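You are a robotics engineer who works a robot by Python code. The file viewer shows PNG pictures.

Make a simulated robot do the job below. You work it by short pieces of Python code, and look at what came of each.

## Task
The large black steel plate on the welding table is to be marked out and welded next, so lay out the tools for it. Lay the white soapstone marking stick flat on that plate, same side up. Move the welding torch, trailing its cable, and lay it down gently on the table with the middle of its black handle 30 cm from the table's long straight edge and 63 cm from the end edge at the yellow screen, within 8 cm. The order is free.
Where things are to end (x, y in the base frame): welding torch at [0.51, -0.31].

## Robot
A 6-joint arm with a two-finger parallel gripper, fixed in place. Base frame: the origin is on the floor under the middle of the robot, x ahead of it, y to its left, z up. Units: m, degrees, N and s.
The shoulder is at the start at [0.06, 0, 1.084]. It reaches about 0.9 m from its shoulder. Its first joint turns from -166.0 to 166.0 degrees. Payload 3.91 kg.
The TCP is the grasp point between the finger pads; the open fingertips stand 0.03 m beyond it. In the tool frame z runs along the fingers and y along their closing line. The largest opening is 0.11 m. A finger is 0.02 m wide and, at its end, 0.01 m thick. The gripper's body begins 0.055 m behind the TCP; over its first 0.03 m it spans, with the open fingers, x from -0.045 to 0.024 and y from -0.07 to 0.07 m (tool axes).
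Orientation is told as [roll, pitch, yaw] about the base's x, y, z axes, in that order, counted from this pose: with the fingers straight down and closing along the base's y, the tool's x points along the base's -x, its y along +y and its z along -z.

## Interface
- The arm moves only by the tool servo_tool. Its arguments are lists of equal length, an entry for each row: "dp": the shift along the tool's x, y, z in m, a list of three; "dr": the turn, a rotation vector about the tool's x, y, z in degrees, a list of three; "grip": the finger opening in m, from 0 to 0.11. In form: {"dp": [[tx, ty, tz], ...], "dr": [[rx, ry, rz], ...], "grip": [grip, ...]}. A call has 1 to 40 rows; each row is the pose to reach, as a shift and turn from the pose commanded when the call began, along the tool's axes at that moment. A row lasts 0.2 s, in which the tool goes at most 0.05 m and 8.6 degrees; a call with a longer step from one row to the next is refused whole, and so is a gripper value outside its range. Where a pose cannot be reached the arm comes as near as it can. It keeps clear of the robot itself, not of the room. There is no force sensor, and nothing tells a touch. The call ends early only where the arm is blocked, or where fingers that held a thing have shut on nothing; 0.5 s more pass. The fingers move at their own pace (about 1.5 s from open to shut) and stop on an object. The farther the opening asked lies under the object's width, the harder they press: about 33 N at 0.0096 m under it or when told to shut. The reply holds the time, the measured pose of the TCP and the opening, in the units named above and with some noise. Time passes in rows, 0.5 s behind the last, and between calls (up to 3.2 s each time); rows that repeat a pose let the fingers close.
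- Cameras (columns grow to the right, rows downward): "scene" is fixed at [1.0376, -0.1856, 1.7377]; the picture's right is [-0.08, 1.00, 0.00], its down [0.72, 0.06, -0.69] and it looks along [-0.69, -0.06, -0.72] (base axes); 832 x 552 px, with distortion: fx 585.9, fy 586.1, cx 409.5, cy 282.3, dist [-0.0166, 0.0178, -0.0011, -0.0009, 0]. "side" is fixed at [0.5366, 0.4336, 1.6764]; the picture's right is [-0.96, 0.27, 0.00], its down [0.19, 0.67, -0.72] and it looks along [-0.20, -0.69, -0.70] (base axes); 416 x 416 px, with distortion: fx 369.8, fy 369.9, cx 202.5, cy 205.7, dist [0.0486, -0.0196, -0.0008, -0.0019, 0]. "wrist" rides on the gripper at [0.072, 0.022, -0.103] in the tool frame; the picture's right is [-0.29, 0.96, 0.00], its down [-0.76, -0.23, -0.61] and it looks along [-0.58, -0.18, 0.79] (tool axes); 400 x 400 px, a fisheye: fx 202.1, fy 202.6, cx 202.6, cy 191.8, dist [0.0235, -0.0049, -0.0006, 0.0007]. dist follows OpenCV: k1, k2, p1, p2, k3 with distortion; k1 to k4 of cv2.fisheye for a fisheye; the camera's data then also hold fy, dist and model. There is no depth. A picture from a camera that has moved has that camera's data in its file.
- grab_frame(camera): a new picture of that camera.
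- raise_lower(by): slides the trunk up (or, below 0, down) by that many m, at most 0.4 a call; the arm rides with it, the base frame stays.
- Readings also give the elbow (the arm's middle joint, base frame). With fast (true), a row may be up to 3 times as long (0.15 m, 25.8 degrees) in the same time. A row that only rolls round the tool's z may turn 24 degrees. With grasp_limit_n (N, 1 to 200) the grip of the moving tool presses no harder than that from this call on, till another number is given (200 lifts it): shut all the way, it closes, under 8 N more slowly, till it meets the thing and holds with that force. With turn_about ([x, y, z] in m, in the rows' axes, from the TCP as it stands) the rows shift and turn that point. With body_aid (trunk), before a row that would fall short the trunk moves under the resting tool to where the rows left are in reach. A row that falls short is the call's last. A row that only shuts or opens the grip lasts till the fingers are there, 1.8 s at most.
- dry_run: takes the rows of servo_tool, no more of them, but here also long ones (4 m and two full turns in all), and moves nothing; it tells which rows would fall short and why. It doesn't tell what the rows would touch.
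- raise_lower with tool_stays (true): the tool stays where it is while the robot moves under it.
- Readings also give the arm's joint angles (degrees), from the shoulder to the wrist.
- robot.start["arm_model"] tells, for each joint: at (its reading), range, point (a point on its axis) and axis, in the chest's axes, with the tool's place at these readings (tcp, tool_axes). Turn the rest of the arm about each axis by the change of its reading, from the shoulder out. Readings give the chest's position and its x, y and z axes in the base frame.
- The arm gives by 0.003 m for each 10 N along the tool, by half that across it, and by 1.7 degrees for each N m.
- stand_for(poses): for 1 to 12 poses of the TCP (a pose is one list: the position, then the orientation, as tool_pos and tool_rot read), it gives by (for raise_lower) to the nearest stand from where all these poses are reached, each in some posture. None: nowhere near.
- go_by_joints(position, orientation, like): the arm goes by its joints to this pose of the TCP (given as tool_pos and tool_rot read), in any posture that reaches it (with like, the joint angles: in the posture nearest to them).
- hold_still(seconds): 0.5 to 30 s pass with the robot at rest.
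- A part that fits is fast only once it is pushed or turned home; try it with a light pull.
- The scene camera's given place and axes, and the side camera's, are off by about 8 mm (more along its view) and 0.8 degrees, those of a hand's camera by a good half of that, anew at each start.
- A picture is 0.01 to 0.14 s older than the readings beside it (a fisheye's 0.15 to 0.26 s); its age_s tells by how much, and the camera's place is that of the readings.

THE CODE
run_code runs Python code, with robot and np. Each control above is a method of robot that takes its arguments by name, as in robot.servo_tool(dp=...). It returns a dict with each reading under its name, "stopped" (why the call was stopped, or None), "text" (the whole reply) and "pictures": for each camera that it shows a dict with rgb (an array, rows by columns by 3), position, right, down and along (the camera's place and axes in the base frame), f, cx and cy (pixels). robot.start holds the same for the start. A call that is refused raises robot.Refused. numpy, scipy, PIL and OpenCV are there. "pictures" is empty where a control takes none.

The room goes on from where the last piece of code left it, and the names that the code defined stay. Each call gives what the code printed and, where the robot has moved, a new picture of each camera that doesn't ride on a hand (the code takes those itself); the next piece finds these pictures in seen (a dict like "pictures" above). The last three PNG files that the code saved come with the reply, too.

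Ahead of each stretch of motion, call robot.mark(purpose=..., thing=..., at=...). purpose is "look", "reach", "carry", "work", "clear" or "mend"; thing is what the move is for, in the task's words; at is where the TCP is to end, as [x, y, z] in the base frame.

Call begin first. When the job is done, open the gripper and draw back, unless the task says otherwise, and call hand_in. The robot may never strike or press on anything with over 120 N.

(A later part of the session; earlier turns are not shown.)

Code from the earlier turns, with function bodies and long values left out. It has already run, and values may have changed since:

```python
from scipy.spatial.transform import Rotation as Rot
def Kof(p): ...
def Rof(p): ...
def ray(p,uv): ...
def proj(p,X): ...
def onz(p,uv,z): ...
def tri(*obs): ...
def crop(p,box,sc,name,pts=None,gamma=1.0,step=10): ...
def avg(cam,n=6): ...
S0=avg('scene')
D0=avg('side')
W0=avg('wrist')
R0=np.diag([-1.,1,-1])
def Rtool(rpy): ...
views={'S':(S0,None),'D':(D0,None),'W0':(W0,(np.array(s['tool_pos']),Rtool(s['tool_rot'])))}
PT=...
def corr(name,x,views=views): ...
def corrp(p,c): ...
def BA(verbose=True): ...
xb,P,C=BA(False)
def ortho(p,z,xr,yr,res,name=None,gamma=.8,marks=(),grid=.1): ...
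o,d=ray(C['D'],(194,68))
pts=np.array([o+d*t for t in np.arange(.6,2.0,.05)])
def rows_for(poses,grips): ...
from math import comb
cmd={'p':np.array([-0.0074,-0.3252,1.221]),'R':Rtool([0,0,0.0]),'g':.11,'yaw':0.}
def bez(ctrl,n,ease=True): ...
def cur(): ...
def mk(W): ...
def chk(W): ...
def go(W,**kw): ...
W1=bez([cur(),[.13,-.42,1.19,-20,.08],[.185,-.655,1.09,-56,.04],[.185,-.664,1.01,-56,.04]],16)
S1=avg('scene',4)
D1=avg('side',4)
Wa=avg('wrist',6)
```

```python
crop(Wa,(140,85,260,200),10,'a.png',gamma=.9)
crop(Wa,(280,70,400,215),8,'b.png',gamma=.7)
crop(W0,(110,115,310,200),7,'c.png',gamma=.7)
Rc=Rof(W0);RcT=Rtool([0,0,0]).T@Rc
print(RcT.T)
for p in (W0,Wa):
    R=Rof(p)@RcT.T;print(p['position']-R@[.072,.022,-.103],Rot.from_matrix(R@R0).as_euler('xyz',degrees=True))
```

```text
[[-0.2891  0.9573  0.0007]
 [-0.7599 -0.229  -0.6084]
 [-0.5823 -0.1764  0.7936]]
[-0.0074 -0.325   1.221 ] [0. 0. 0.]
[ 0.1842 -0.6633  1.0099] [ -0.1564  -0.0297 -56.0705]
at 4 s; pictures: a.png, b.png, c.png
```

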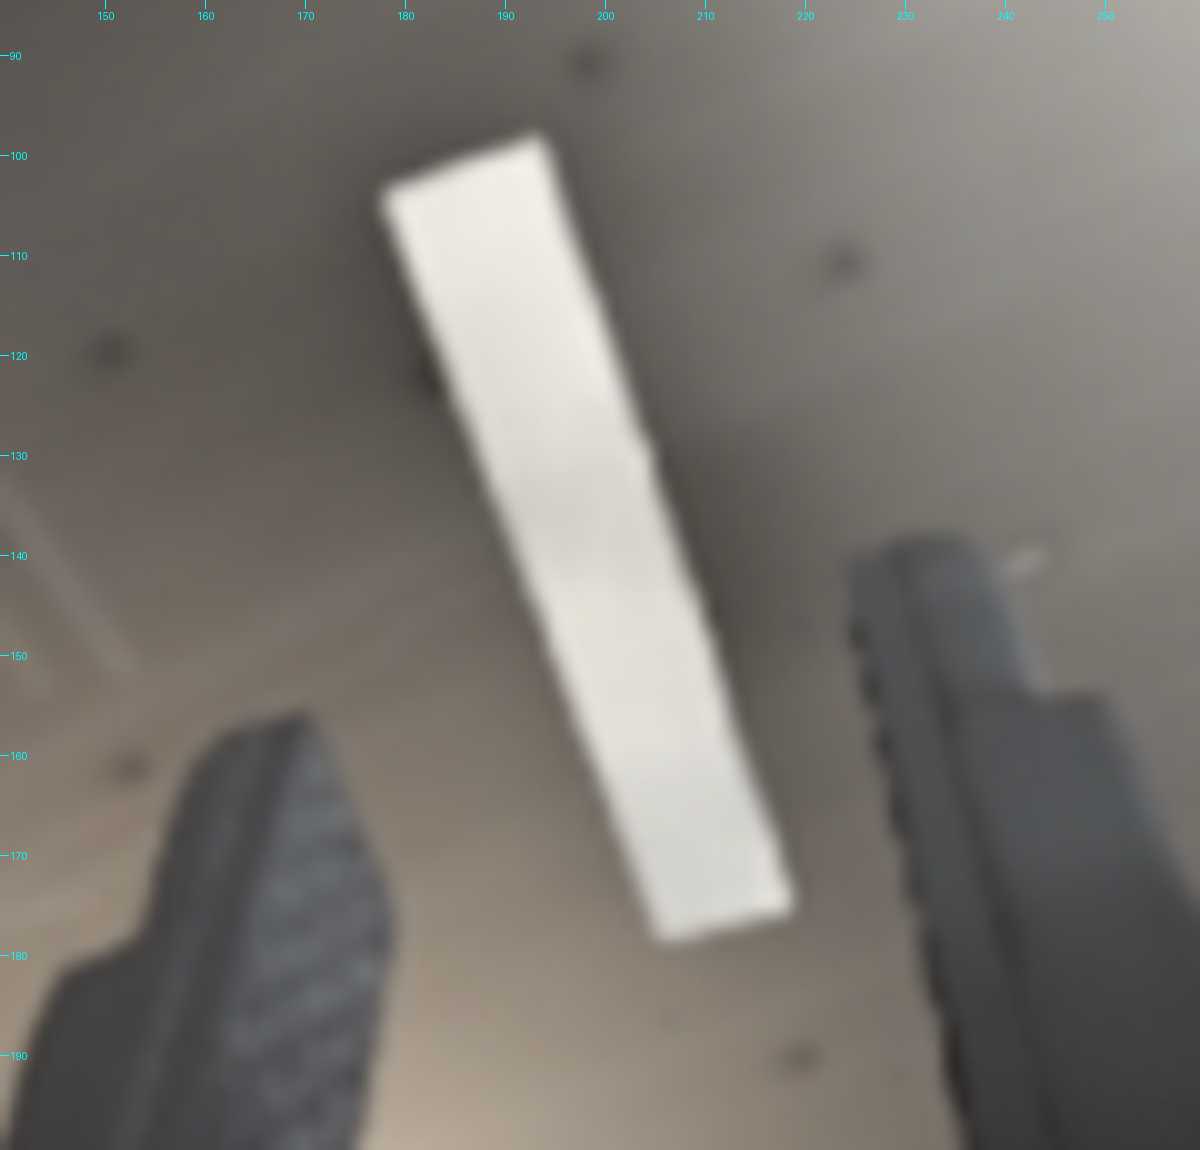

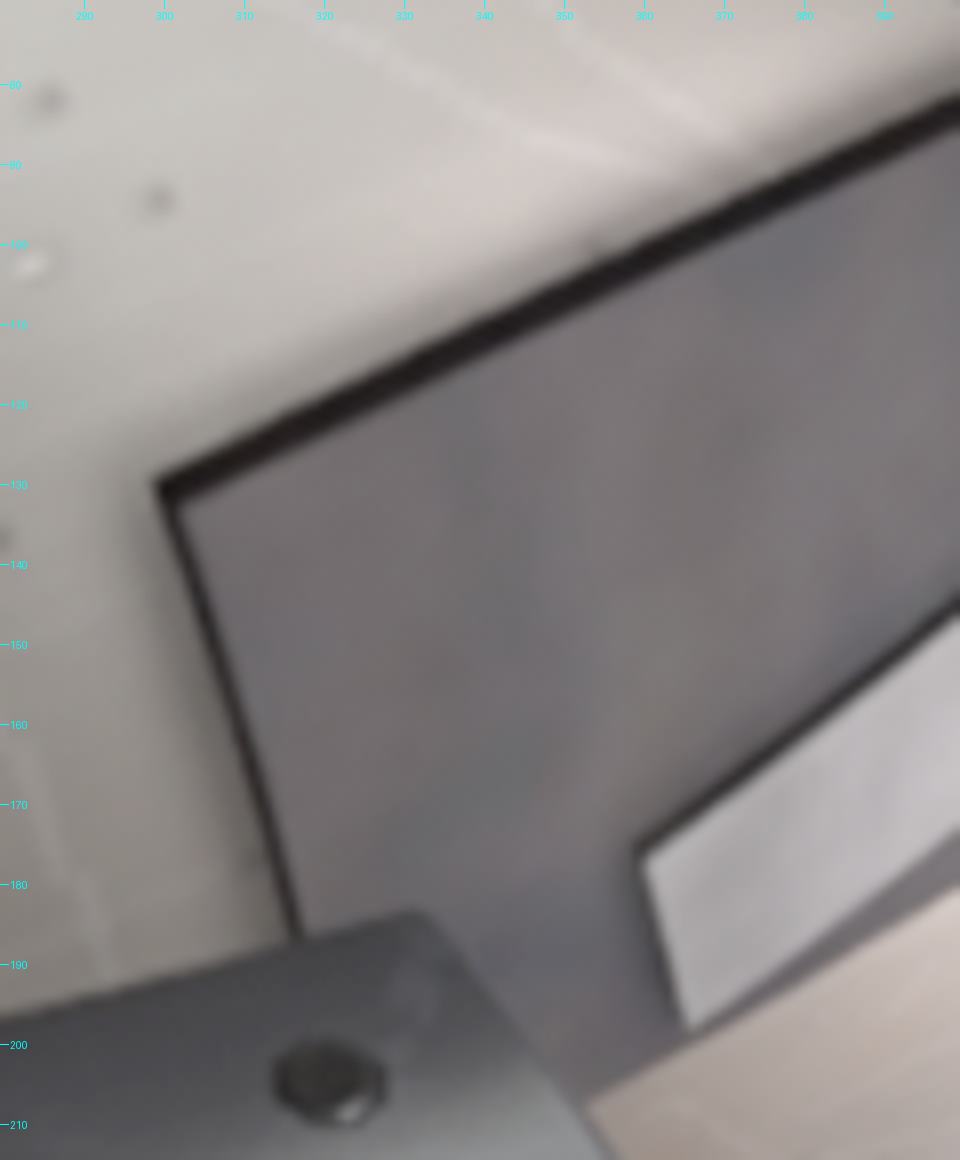

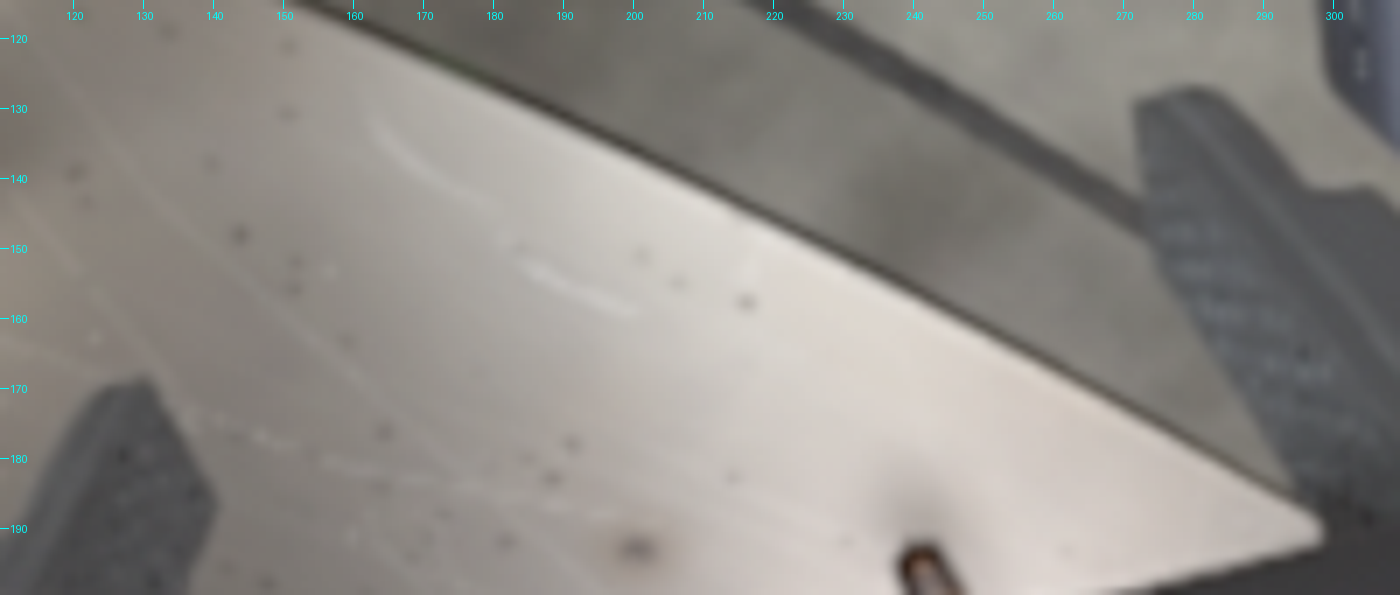

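```python
def toolof(p):
    R=Rof(p)@RcT.T;return p['position']-R@[.072,.022,-.103],R
views['Wa']=(Wa,None)
PT.update({
'A':('t',dict(Wa=(179.8,58.8),S=(242.4,227.9))),
'B':('t',dict(Wa=(128.5,56.5),S=(244.8,215.1))),
'C':('c',dict(Wa=(84.5,116.5),S=(222.4,203.8),D=(240.9,115.3))),
'Dd':('t',dict(Wa=(252.5,32.8),S=(254.4,243.7),D=(217.7,136.7))),
'E':('t',dict(Wa=(323.5,44.5),S=(256.3,264.6),D=(202.8,142.7))),
'F':('t',dict(Wa=(127.5,179.2),S=(188.3,216.9))),
'G':('t',dict(Wa=(219.5,190.2),S=(178.9,247.9))),
'P1b':('t',dict(Wa=(298.5,129.6),D=(193.5,129.7))),
})
PT['P1'][1]['Wa']=(301.6,133.1);PT['G1'][1]['Wa']=(359.8,177);PT['G2'][1]['Wa']=(365.6,198.5)
t0,Rt0=toolof(W0);t1,Rt1=toolof(Wa)
FIX=[('S',t0+Rt0@[-.01,-.06,.03],(348.3,87.3),.6),('S',t0+Rt0@[-.01,.06,.03],(411.7,89.3),.6),
     ('D',t0+Rt0@[0,.064,.03],(336.5,108.9),.6),('D',t0+Rt0@[0,-.055,.03],(313.1,86.5),.6),
     ('S',t1+Rt1@[0,.029,.03],(206.5,234.4),.6),('D',t1+Rt1@[.009,.029,.03],(208.3,116.4),.8),('D',t1+Rt1@[.009,-.02,.03],(217.7,110.7),.8),
     ('Wa',t1+Rt1@[.01,-.02,.03],(170.6,155.4),1),('Wa',t1+Rt1@[-.01,-.02,.03],(179.2,175.5),1),('Wa',t1+Rt1@[.01,.02,.03],(224.1,140.3),1),
     ('W0',t0+Rt0@[.01,-.055,.03],(130.6,168.5),1),('W0',t0+Rt0@[-.01,-.055,.03],(140.6,185.6),1),('W0',t0+Rt0@[.01,.055,.03],(271.4,129.2),1),('W0',t0+Rt0@[-.01,.055,.03],(272.8,147.6),1.5)]
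xb,P,C=BA(True)
zt=P['T1'][2]
for z in (zt,zt+.005,zt+.007):
    K=np.array([onz(C['Wa'],uv,z) for uv in [(177.5,103.5),(193.8,97.5),(219,175.3),(205.3,178.8)]]);print(K,K.mean(0),(K-t1)@Rt1)
```

```text
cams [[-0.8858 -2.6046  7.7082  0.2266  0.2088  0.1169]
 [ 1.4673  2.5858  5.7375 -0.7652  0.1439 -0.1905]
 [ 1.717   3.8332  2.1648  0.2335 -0.0997  0.1343]]
{'c': (np.float64(0.949), np.float64(0.0019)), 'e': (np.float64(0.2568), np.float64(0.0067)), 'g': (np.float64(0.9635), np.float64(0.001)), 'h': (np.float64(0.9829), np.float64(0.0012)), 'k': (np.float64(0.9524), np.float64(0.002)), 'p': (np.float64(0.9579), np.float64(0.001)), 't': (np.float64(0.949), np.float64(0.0008))}
rms 0.4337475174114318
T1 [ 0.1997 -0.3915  0.949 ] {'S': array([-0.1,  0.1]), 'D': array([ 0.3, -0. ]), 'W0': array([0.1, 0.1])}
T2 [ 0.1208 -0.3331  0.949 ] {'S': array([-0.1,  0.1]), 'D': array([-0.1,  0.2]), 'W0': array([-0. , -0.1])}
T3 [ 0.1539 -0.3989  0.949 ] {'S': array([-0.,  0.]), 'D': array([ 0., -0.]), 'W0': array([ 0., -0.])}
T4 [ 0.1643 -0.4092  0.949 ] {'S': array([-0. , -0.1]), 'D': array([-0.1,  0.2]), 'W0': array([0., 0.])}
T5 [ 0.053  -0.4698  0.949 ] {'S': array([-0.1,  0.2]), 'D': array([0., 0.]), 'W0': array([ 0. , -0.1])}
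T6 [ 0.1309 -0.4544  0.949 ] {'S': array([ 0.2, -0. ]), 'D': array([-0.3, -0. ]), 'W0': array([-0.2, -0. ])}
T7 [ 0.3996 -0.2769  0.949 ] {'S': array([0., 0.]), 'D': array([ 0., -0.])}
T8 [ 0.4392 -0.3063  0.949 ] {'S': array([0. , 0.1]), 'D': array([ 0.1, -0.1])}
T9 [0.5409 0.0206 0.949 ] {'S': array([0. , 0.1]), 'D': array([ 0.1, -0. ])}
T10 [ 0.3429 -0.7637  0.949 ] {'S': array([0., 0.]), 'D': array([-0. , -0.2])}
T11 [ 0.4569 -0.8813  0.949 ] {'S': array([0., 0.]), 'D': array([ 0.1, -0.1])}
P1 [ 0.2626 -0.6223  0.9579] {'S': array([0.1, 0.2]), 'D': array([-0.1, -0.3]), 'Wa': array([-0., -0.])}
P2 [ 0.361  -0.7056  0.9579] {'S': array([ 0. , -0.1]), 'D': array([-0.1, -0. ])}
P3 [ 0.5168 -0.5249  0.9579] {'S': array([-0.,  0.]), 'D': array([0.1, 0.1])}
P4 [ 0.42   -0.4413  0.9579] {'S': array([0.1, 0. ]), 'D': array([-0. , -0.3])}
G1 [ 0.3556 -0.635   0.9635] {'S': array([ 0. , -0.2]), 'D': array([ 0.2, -0.1]), 'Wa': array([0.2, 0.2])}
G2 [ 0.3901 -0.6556  0.9635] {'S': array([-0.1,  0.3]), 'D': array([0.1, 0.2]), 'Wa': array([-0.2, -0.2])}
G3 [ 0.4674 -0.5265  0.9635] {'S': array([-0. , -0.1]), 'D': array([-0.2,  0.1])}
G4 [ 0.4331 -0.5057  0.9635] {'S': array([ 0. , -0.1]), 'D': array([-0.1, -0. ])}
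H1 [ 0.4299 -0.1818  0.9829] {'S': array([-0.,  0.]), 'D': array([0., 0.])}
H2 [ 0.4717 -0.1317  0.9829] {'S': array([-0. , -0.1]), 'D': array([-0.1,  0. ])}
H3 [ 0.5033 -0.0934  0.9829] {'S': array([-0., -0.]), 'D': array([-0. ,  0.1])}
K [ 0.1834 -0.6615  0.9524] {'S': array([-0. , -0.1]), 'D': array([-0.1,  0.1])}
Estop [-0.1883  0.1635  0.2568] {'S': array([0. , 0.1]), 'D': array([ 0. , -0.1])}
A [ 0.1484 -0.5996  0.949 ] {'Wa': array([ 0., -0.]), 'S': array([-0.1, -0. ])}
B [ 0.1083 -0.6059  0.949 ] {'Wa': array([-0., -0.]), 'S': array([-0.1,  0.1])}
C [ 0.0741 -0.6643  0.949 ] {'Wa': array([0., 0.]), 'S': array([-0. , -0.2]), 'D': array([-0.1,  0.3])}
Dd [ 0.1937 -0.5624  0.949 ] {'Wa': array([ 0., -0.]), 'S': array([-0.,  0.]), 'D': array([ 0.2, -0.3])}
E [ 0.2515 -0.543   0.949 ] {'Wa': array([0.1, 0.1]), 'S': array([ 0.1, -0.1]), 'D': array([ 0.2, -0.3])}
F [ 0.1235 -0.7219  0.949 ] {'Wa': array([-0., -0.]), 'S': array([-0.,  0.])}
G [ 0.2174 -0.7078  0.949 ] {'Wa': array([0.1, 0.1]), 'S': array([ 0.1, -0.1])}
P1b [ 0.2635 -0.6221  0.949 ] {'Wa': array([-0.1, -0. ]), 'D': array([-0.2,  0.2])}
S [[ 0.1344 -0.4433]]
S [[-0.3407  0.1136]]
D [[-0.2097 -0.0306]]
D [[ 0.1522 -0.1639]]
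S [[0.0987 0.1879]]
D [[0.4757 0.4698]]
D [[-0.0888  0.3997]]
Wa [[-0.0032 -0.6198]]
Wa [[0.7492 0.8872]]
Wa [[-0.9985 -0.2957]]
W0 [[-0.0829 -1.0195]]
W0 [[0.8385 1.4037]]
W0 [[-1.0431 -0.7246]]
W0 [[0.9097 5.1062]]
[[ 0.156  -0.6352  0.949 ]
 [ 0.1674 -0.6268  0.949 ]
 [ 0.2108 -0.691   0.949 ]
 [ 0.1994 -0.6988  0.949 ]] [ 0.1834 -0.663   0.949 ] [[ 0.0391 -0.0075  0.0609]
 [ 0.0397  0.0065  0.0608]
 [-0.0377  0.0068  0.0609]
 [-0.0378 -0.0071  0.0609]]
[[ 0.1563 -0.634   0.954 ]
 [ 0.1673 -0.6259  0.954 ]
 [ 0.2094 -0.6881  0.954 ]
 [ 0.1983 -0.6956  0.954 ]] [ 0.1828 -0.6609  0.954 ] [[ 0.0399 -0.0066  0.0559]
 [ 0.0406  0.007   0.0558]
 [-0.0346  0.0073  0.0559]
 [-0.0346 -0.0062  0.0559]]
[[ 0.1564 -0.6335  0.956 ]
 [ 0.1673 -0.6255  0.956 ]
 [ 0.2089 -0.6869  0.956 ]
 [ 0.1979 -0.6943  0.956 ]] [ 0.1826 -0.66    0.956 ] [[ 0.0403 -0.0063  0.0539]
 [ 0.0409  0.0072  0.0538]
 [-0.0333  0.0074  0.0539]
 [-0.0333 -0.0058  0.0539]]
at 4 s; pictures: none, as the robot has not moved
```

```python
FIX=FIX[:7]+[('Wa',t1+Rt1@[.009,-.02,.03],(170.6,155.4),1),('Wa',t1+Rt1@[-.009,-.02,.03],(179.2,175.5),1),('Wa',t1+Rt1@[.009,.02,.03],(224.1,140.3),1),
     ('W0',t0+Rt0@[.009,-.055,.03],(130.6,168.5),1),('W0',t0+Rt0@[-.009,-.055,.03],(140.6,185.6),1),('W0',t0+Rt0@[.009,.055,.03],(271.4,129.2),1)]
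xb,P,C=BA(False);zt=P['T1'][2];print(P['K'],[P[k] for k in ['P1','P2','P3','P4','G1','G4']])
```

```text
cams [[-1.0628 -2.435   6.9804  0.2192  0.2136  0.1202]
 [ 1.2856  2.7229  5.2176 -0.7678  0.1436 -0.1859]
 [ 1.7625  4.1183  2.6861  0.2895 -0.1274  0.1386]]
{'c': (np.float64(0.9487), np.float64(0.0019)), 'e': (np.float64(0.256), np.float64(0.0067)), 'g': (np.float64(0.9631), np.float64(0.001)), 'h': (np.float64(0.9826), np.float64(0.0012)), 'k': (np.float64(0.9521), np.float64(0.002)), 'p': (np.float64(0.9576), np.float64(0.001)), 't': (np.float64(0.9487), np.float64(0.0008))}
rms 0.2977944936932404
[ 0.1835 -0.6619  0.9521] [array([ 0.2627, -0.6227,  0.9576]), array([ 0.3611, -0.7061,  0.9576]), array([ 0.517 , -0.5253,  0.9576]), array([ 0.4203, -0.4416,  0.9576]), array([ 0.3557, -0.6354,  0.9631]), array([ 0.4332, -0.506 ,  0.9631])]
at 4 s; pictures: none, as the robot has not moved
```

```python
G=[.1843,-.6626,.9797,-56,.032]
Wd=bez([cur(),G],4)
Wd=np.vstack([Wd,[*G[:4],0.0]])
robot.mark(purpose='reach',thing='white soapstone marking stick',at=G[:3])
r=go(Wd,grasp_limit_n=12)
Wb=avg('wrist',4);S2=avg('scene',3)
print(toolof(Wb)[0])
crop(Wb,(100,80,300,260),5,'a.png',step=20)
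crop(S2,(150,150,270,270),8,'b.png',gamma=.7)
```

```text
time: 7.0
tool_pos: [0.1842, -0.6631, 0.9792]
tool_rot: [0.0, 0.3, -55.9]
opening: 0.0124
joint angles: [79.4, 72.4, 0.0, 18.9, -0.1, 88.9, -23.3]
elbow: [0.1229, -0.3332, 1.2236]
joints allow a turn about the tool's z of: [190.0, -140.0]
trunk travel left (down, up): [-0.524, 0.066]
chest position: [-0.0003, -0.0002, 1.0832]
chest axes: [[1.0, 0.0, 0.0], [0.0, 1.0, 0.0011], [0.0, -0.0011, 1.0]]
[ 0.184  -0.6629  0.9803]
at 7 s; pictures: scene, side, a.png, b.png
```

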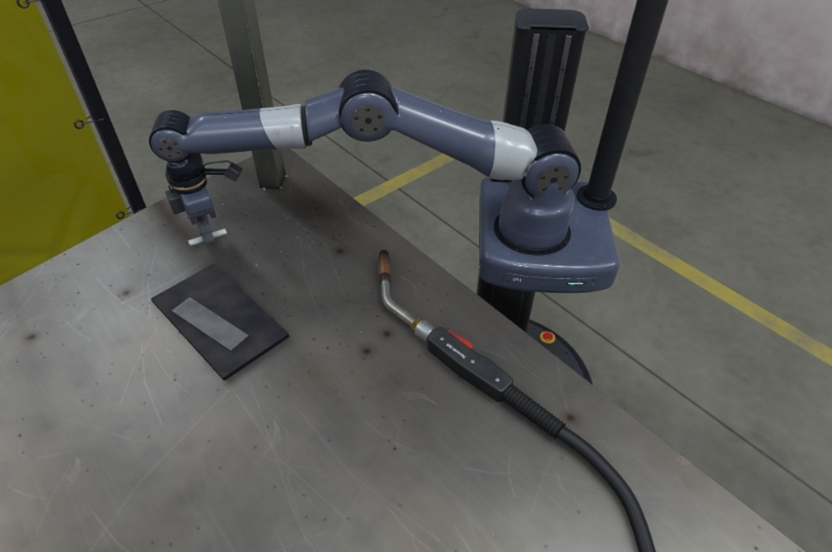

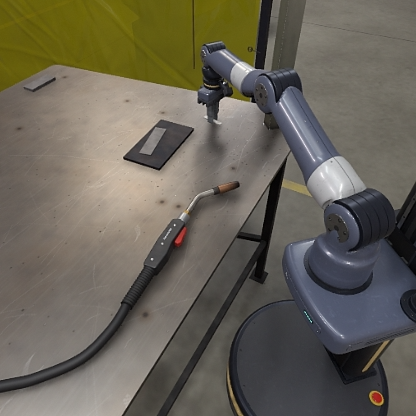

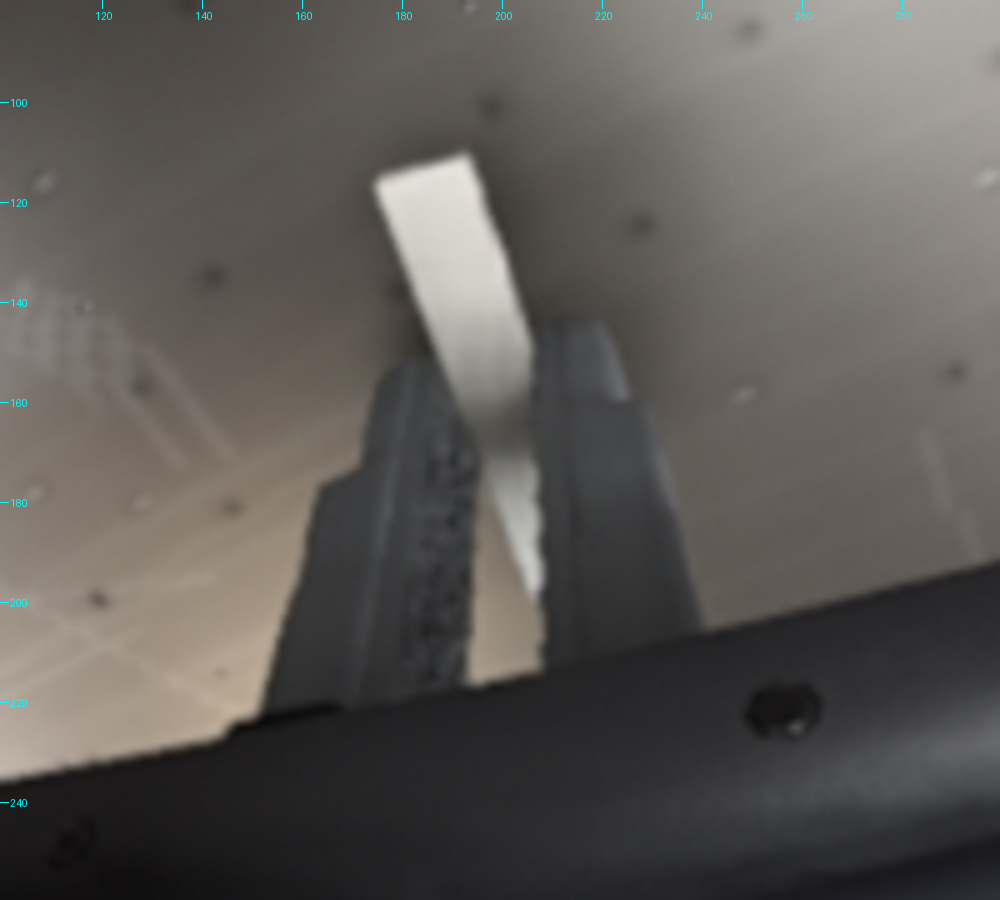

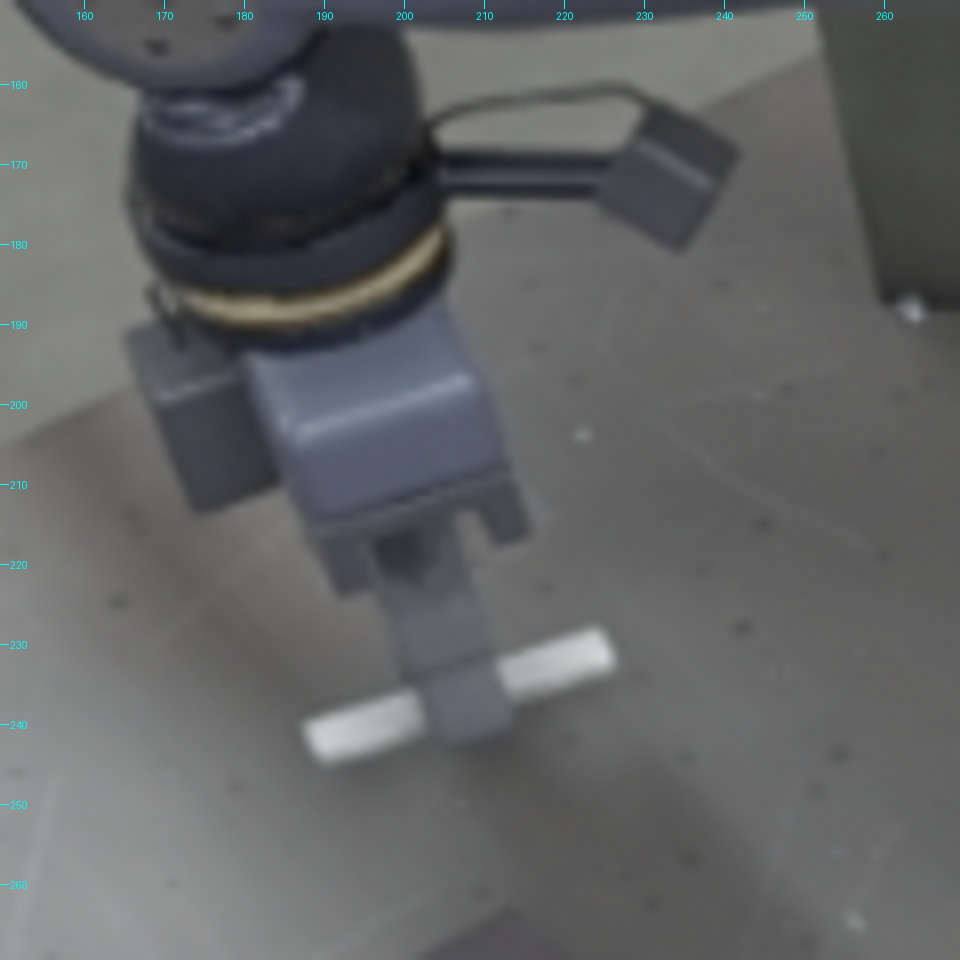

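```python
Cb=corrp(Wb,xb[12:18])
b=onz(C['Wa'],(298.5,129.6),zt)
for h in (.006,.008,.009,.01): print(h,proj(C['Wa'],b+[0,0,h]),(301.6,133.1))
u=(P['P4']-P['P1']);u/=np.linalg.norm(u);n=np.array([u[1],-u[0],0])
pts=[b+u*a+[0,0,h] for a in (0,.02,.04,.06) for h in (0,.008)]+[P[k] for k in 'A B C F G'.split()]
crop(Cb,(280,90,400,210),9,'a.png',pts=proj(Cb,pts),gamma=.7)
crop(Cb,(40,20,280,240),4,'b.png',pts=proj(Cb,pts),gamma=.7)
Q=P['P1']+u*.085+n*.037;print(Q,np.degrees(np.arctan2(u[1],u[0])))
```

```text
0.006 [[301.1614 132.0117]] (301.6, 133.1)
0.008 [[302.0777 132.8484]] (301.6, 133.1)
0.009 [[302.5415 133.2732]] (301.6, 133.1)
0.01 [[303.009  133.7024]] (301.6, 133.1)
[ 0.3464 -0.5829  0.9576] 48.98959392877448
at 7 s; pictures: a.png, b.png
```

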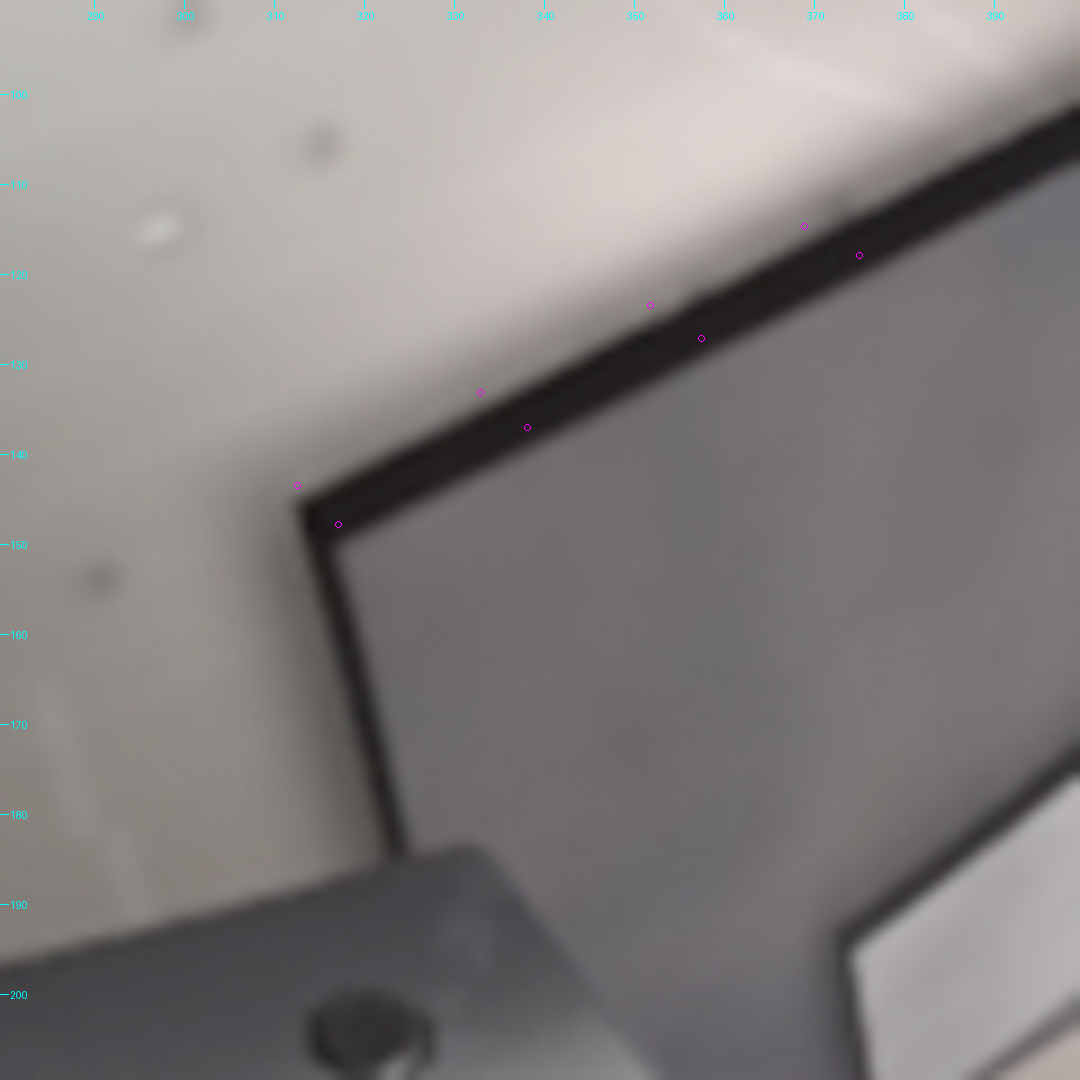

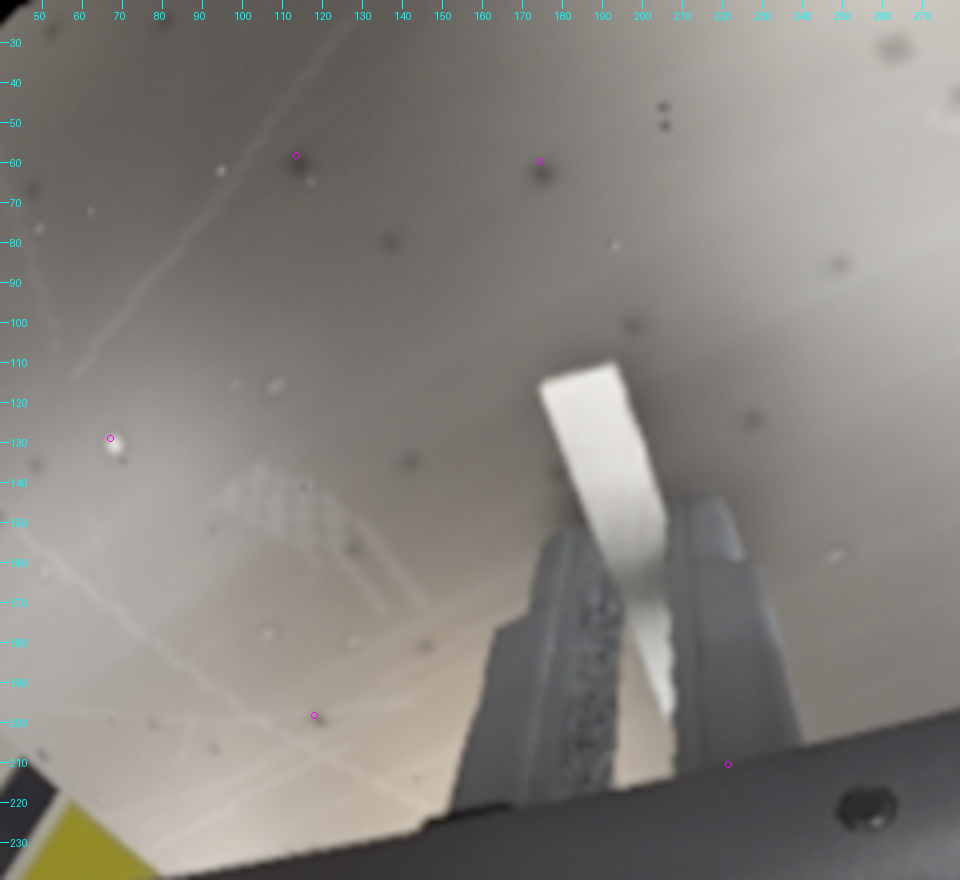

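```python
c=cur();E=[.3464,-.5829,.988,-126,0]
Wc=bez([c,[c[0],c[1],1.03,-56,0],[c[0]+.01,c[1]+.008,1.045,-60,0],[E[0]-.005,E[1]-.002,1.045,-124,0],[E[0],E[1],1.04,-126,0],E],16)
print(Wc)
A=np.abs(np.diff(np.vstack([c,Wc]),axis=0));assert A[:,3].max()<15
robot.mark(purpose='carry',thing='white soapstone marking stick',at=E[:3])
r=go(Wc)
We=avg('wrist',4);S3=avg('scene',3);D3=avg('side',3)
print(toolof(We)[0])
crop(We,(60,20,340,260),4,'a.png',step=20,gamma=.8)
crop(S3,(140,220,310,390),6,'b.png',gamma=.7)
crop(D3,(110,90,240,180),8,'c.png',gamma=.7)
```

```text
[[   0.1843   -0.6626    0.982   -56.0041    0.    ]
 [   0.1845   -0.6624    0.989   -56.0921    0.    ]
 [   0.186    -0.6616    1.0001  -56.7226    0.    ]
 [   0.1921   -0.6583    1.0135  -59.3021    0.    ]
 [   0.2051   -0.6515    1.0245  -64.903     0.    ]
 [   0.2228   -0.6426    1.0316  -72.5369    0.    ]
 [   0.2429   -0.6326    1.0358  -81.242     0.    ]
 [   0.2642   -0.6222    1.0379  -90.4529    0.    ]
 [   0.2856   -0.6118    1.0381  -99.7209    0.    ]
 [   0.3062   -0.6019    1.0361 -108.6132    0.    ]
 [   0.3246   -0.5931    1.0313 -116.6169    0.    ]
 [   0.3388   -0.5864    1.0218 -122.7315    0.    ]
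 [   0.345    -0.5835    1.0085 -125.4078    0.    ]
 [   0.3463   -0.583     0.9973 -125.9389    0.    ]
 [   0.3464   -0.5829    0.9903 -125.9978    0.    ]
 [   0.3464   -0.5829    0.988  -126.        0.    ]]
Traceback (most recent call last):
  File "code15", line 7, in <module>
    r=go(Wc)
  File "code8", line 18, in go
    r=robot.servo_tool(**mk(W),**kw);print(r['text'])
Refused: row 7 steps farther than a row can; nothing moved
at 7 s; pictures: scene, side
```

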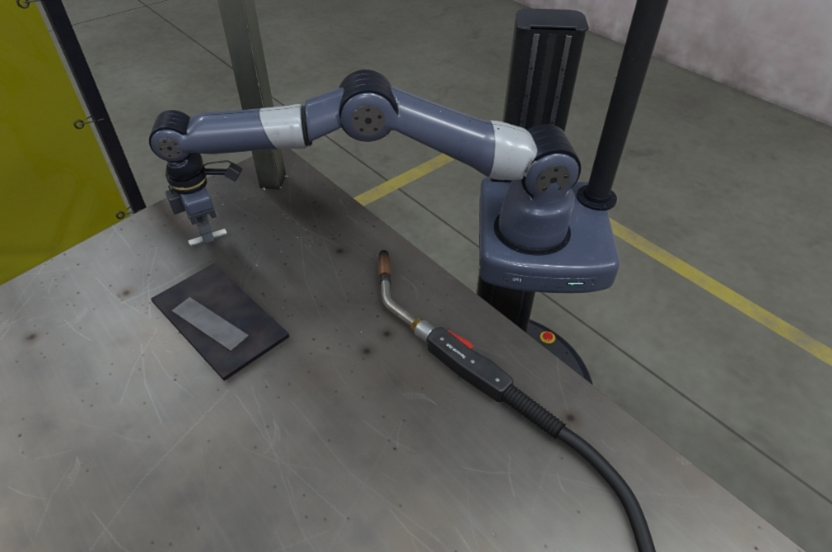

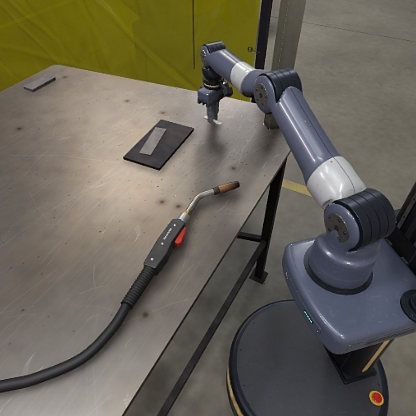

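```python
Wc=bez([c,[c[0],c[1],1.03,-56,0],[c[0]+.01,c[1]+.008,1.045,-60,0],[E[0]-.005,E[1]-.002,1.045,-124,0],[E[0],E[1],1.04,-126,0],E],18)
A=np.abs(np.diff(np.vstack([c,Wc]),axis=0));assert A[:,3].max()<8.5
robot.mark(purpose='carry',thing='white soapstone marking stick',at=E[:3])
r=go(Wc)
We=avg('wrist',4);S3=avg('scene',3);D3=avg('side',3)
print(toolof(We)[0])
crop(We,(60,20,340,260),4,'a.png',step=20,gamma=.8)
crop(S3,(140,220,310,390),6,'b.png',gamma=.7)
crop(D3,(110,90,240,180),8,'c.png',gamma=.7)
```

```text
time: 10.8
tool_pos: [0.346, -0.5826, 0.9902]
tool_rot: [0.0, 0.1, -126.2]
opening: 0.0123
joint angles: [63.8, 65.3, 0.0, 31.3, 0.1, 83.4, 62.3]
elbow: [0.2001, -0.2837, 1.2657]
joints allow a turn about the tool's z of: [110.0, -230.0]
trunk travel left (down, up): [-0.524, 0.066]
chest position: [0.0, 0.0001, 1.0833]
chest axes: [[1.0, 0.0, -0.0003], [0.0, 1.0, 0.0008], [0.0003, -0.0008, 1.0]]
[ 0.3486 -0.5824  0.9903]
at 11 s; pictures: scene, side, a.png, b.png, c.png
```

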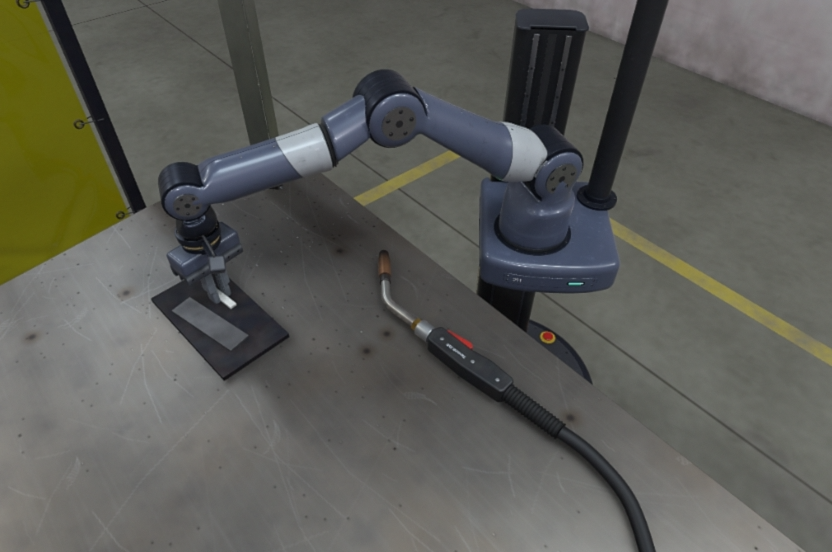

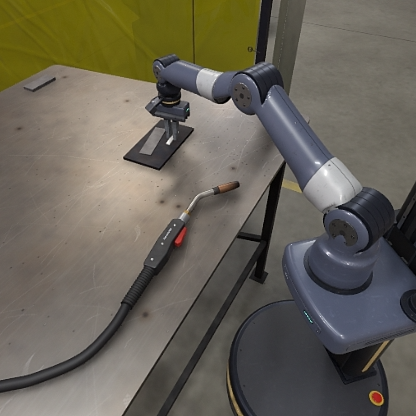

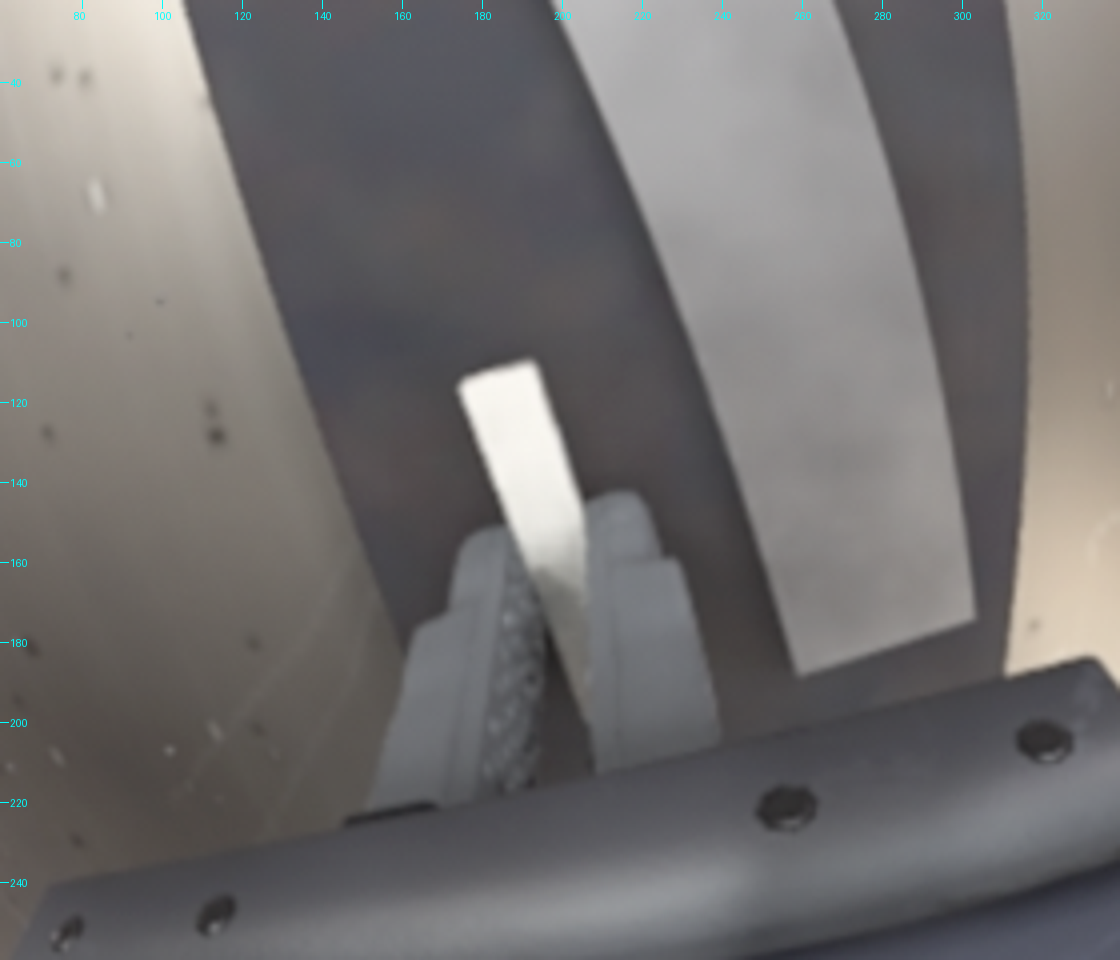

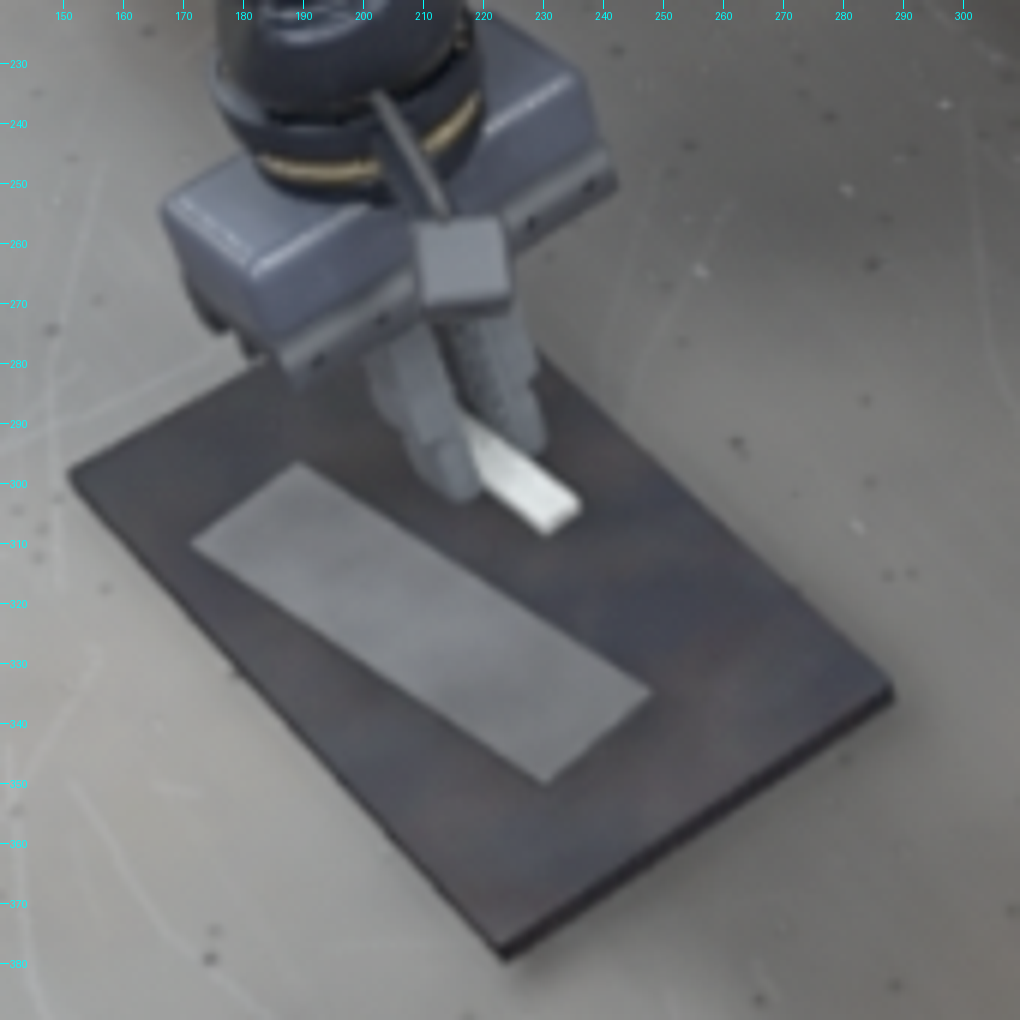

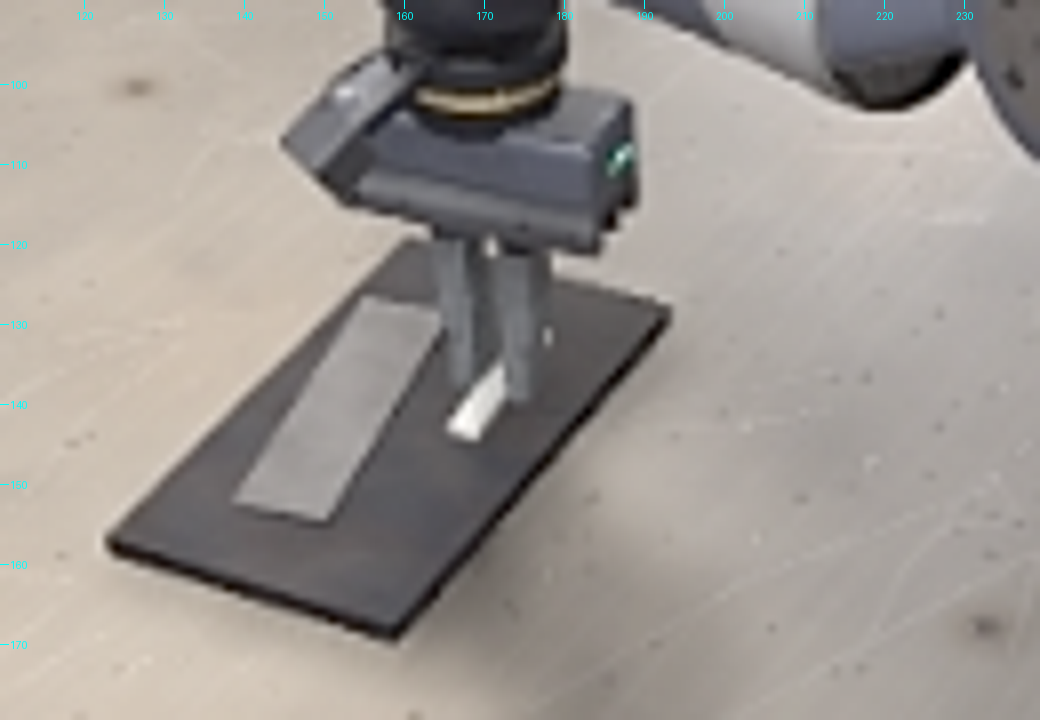

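```python
ax=P['H1']-P['H3'];ax/=np.linalg.norm(ax);nx=np.array([-ax[1],ax[0],0]);print(P['H1'],P['H2'],P['H3'],np.degrees(np.arctan2(ax[1],ax[0])))
def loc(X): return np.array([(X-P['H2'])@ax,(X-P['H2'])@nx,X[2]-zt]).round(4)
sp=lambda X,Y:(360+X/5-.5,235+Y/5-.5)
dp_=lambda X,Y:(105+X/7-.5,160+Y/7-.5)
TP={}
for nm,a,b in [('trig_end',sp(560,562),dp_(503,590)),('nozzle',sp(120,82),dp_(938,166)),('collar',sp(125,200),dp_(798,208)),('brass',sp(280,445),dp_(574,370)),('boot',sp(997,982),dp_(152,1018)),('bend',sp(137,325),dp_(660,252))]:
    X,e=tri((C['S'],a),(C['D'],b));TP[nm]=X;print(nm,X,loc(X),np.round(e,4))
ortho(C['S'],P['H1'][2],(.38,.58),(-.24,-.02),.00025,'a.png',grid=.02,gamma=.6,marks=[P['H2']-ax*a for a in (0,.01,.02,.03)])
ortho(C['D'],P['H1'][2],(.38,.58),(-.24,-.02),.00025,'b.png',grid=.02,gamma=.6,marks=[P['H2']-ax*a for a in (0,.01,.02,.03)]);
# table edges
e1=[onz(C['S'],q,zt) for q in [(300,157.5),(354,198.5),(478,295),(592,384),(802,551)]]
e2=[onz(C['S'],q,zt) for q in [(251,156),(146,208),(1,285)]]
for e in (e1,e2):
    e=np.array(e)[:,:2];m=e.mean(0);v=np.linalg.svd(e-m)[2];print('edge',v[0],(e-m)@v[1],'goal dist',(np.array([.51,-.31])-m)@v[1])
```

```text
[ 0.4302 -0.1818  0.9826] [ 0.472  -0.1317  0.9826] [ 0.5036 -0.0934  0.9826] -129.71654862306048
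trig_end [ 0.4362 -0.1312  0.9706] [ 0.0226 -0.0278  0.0219] [0.0015 0.0015]
nozzle [ 0.2151 -0.3011  0.9677] [ 0.2945 -0.0894  0.019 ] [0.0009 0.0009]
collar [ 0.278  -0.2923  0.9677] [ 0.2475 -0.0466  0.019 ] [0.0007 0.0007]
brass [ 0.388  -0.2278  0.9671] [ 0.1276 -0.0032  0.0184] [0.0011 0.0011]
boot [ 0.5756 -0.0022  0.9648] [-0.1658 -0.0031  0.0161] [0. 0.]
bend [ 0.3388 -0.2816  0.9679] [ 0.2004 -0.0066  0.0192] [0. 0.]
edge [0.7036 0.7106] [ 0.0019 -0.0008 -0.0016 -0.0017  0.0021] goal dist 0.28394268649034254
edge [ 0.7895 -0.6137] [ 0.0024 -0.0046  0.0022] goal dist 0.6501274990003223
at 11 s; pictures: a.png, b.png
```

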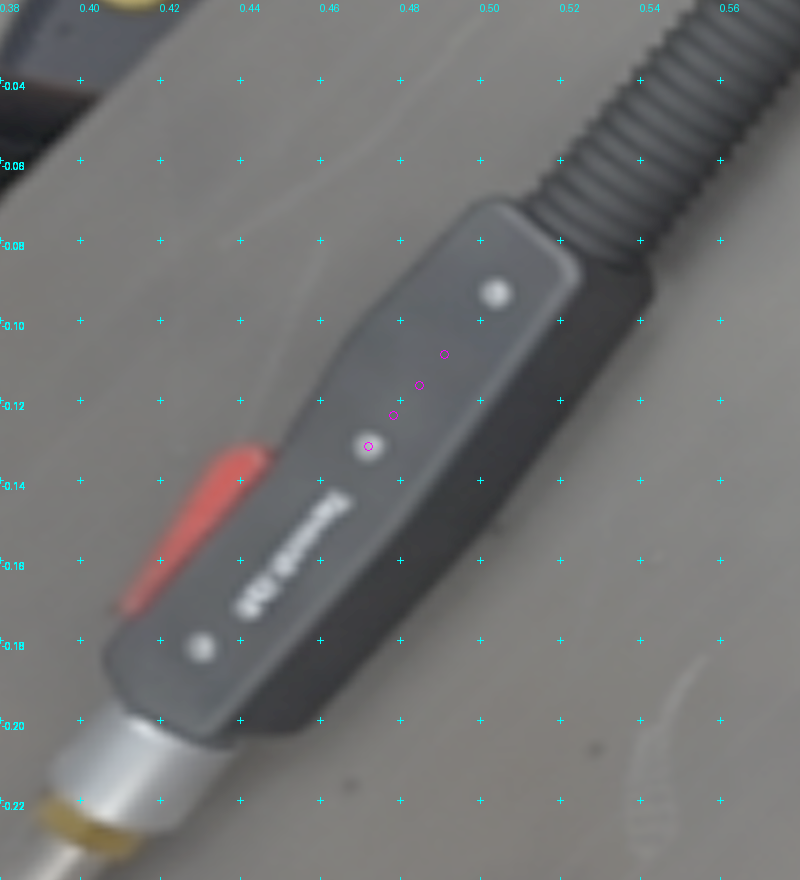

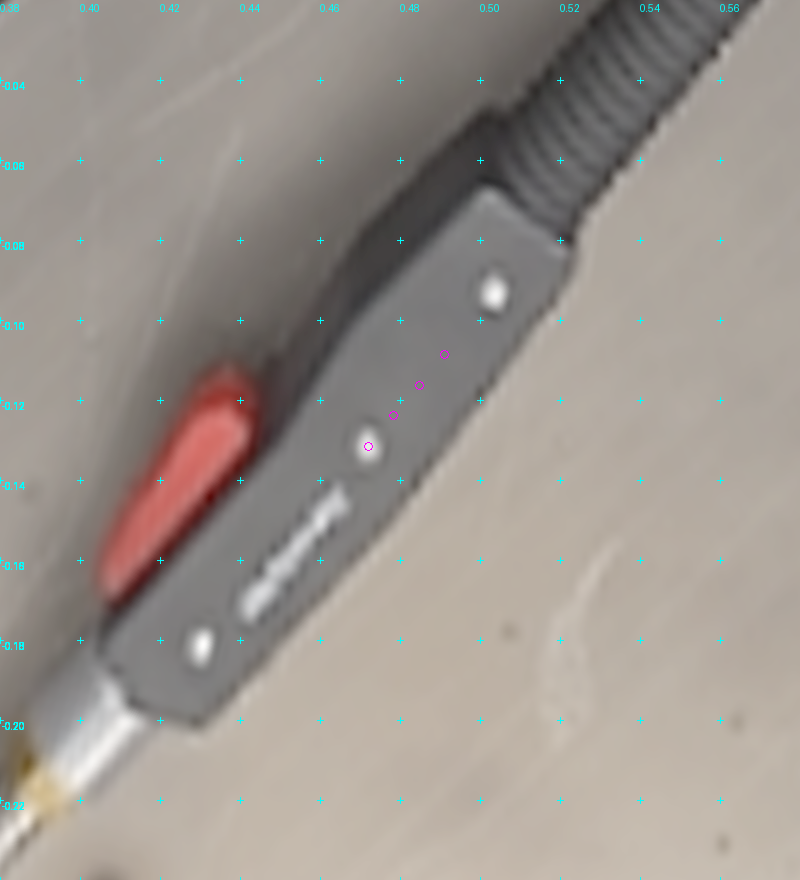

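```python
c=cur()
robot.mark(purpose='clear',thing='white soapstone marking stick',at=[c[0]+.002,c[1]+.004,1.025])
r=go([[c[0],c[1],.987,-126,0],[c[0],c[1],.987,-126,.03],[c[0],c[1],.996,-126,.03],[c[0],c[1]+.001,1.011,-126,.03],[c[0]+.002,c[1]+.004,1.025,-126,.03]])
Wf=avg('wrist',3)
crop(Wf,(60,20,340,260),4,'a.png',step=20,gamma=.8)
```

```text
time: 12.5
tool_pos: [0.3469, -0.5788, 1.0252]
tool_rot: [0.0, 0.1, -126.2]
opening: 0.0304
joint angles: [63.6, 63.0, 0.0, 29.5, 0.1, 87.5, 62.5]
elbow: [0.2006, -0.277, 1.2781]
joints allow a turn about the tool's z of: [110.0, -230.0]
trunk travel left (down, up): [-0.524, 0.066]
chest position: [0.0001, 0.0, 1.0831]
chest axes: [[1.0, 0.0, -0.0004], [0.0, 1.0, 0.001], [0.0004, -0.001, 1.0]]
at 12 s; pictures: scene, side, a.png
```

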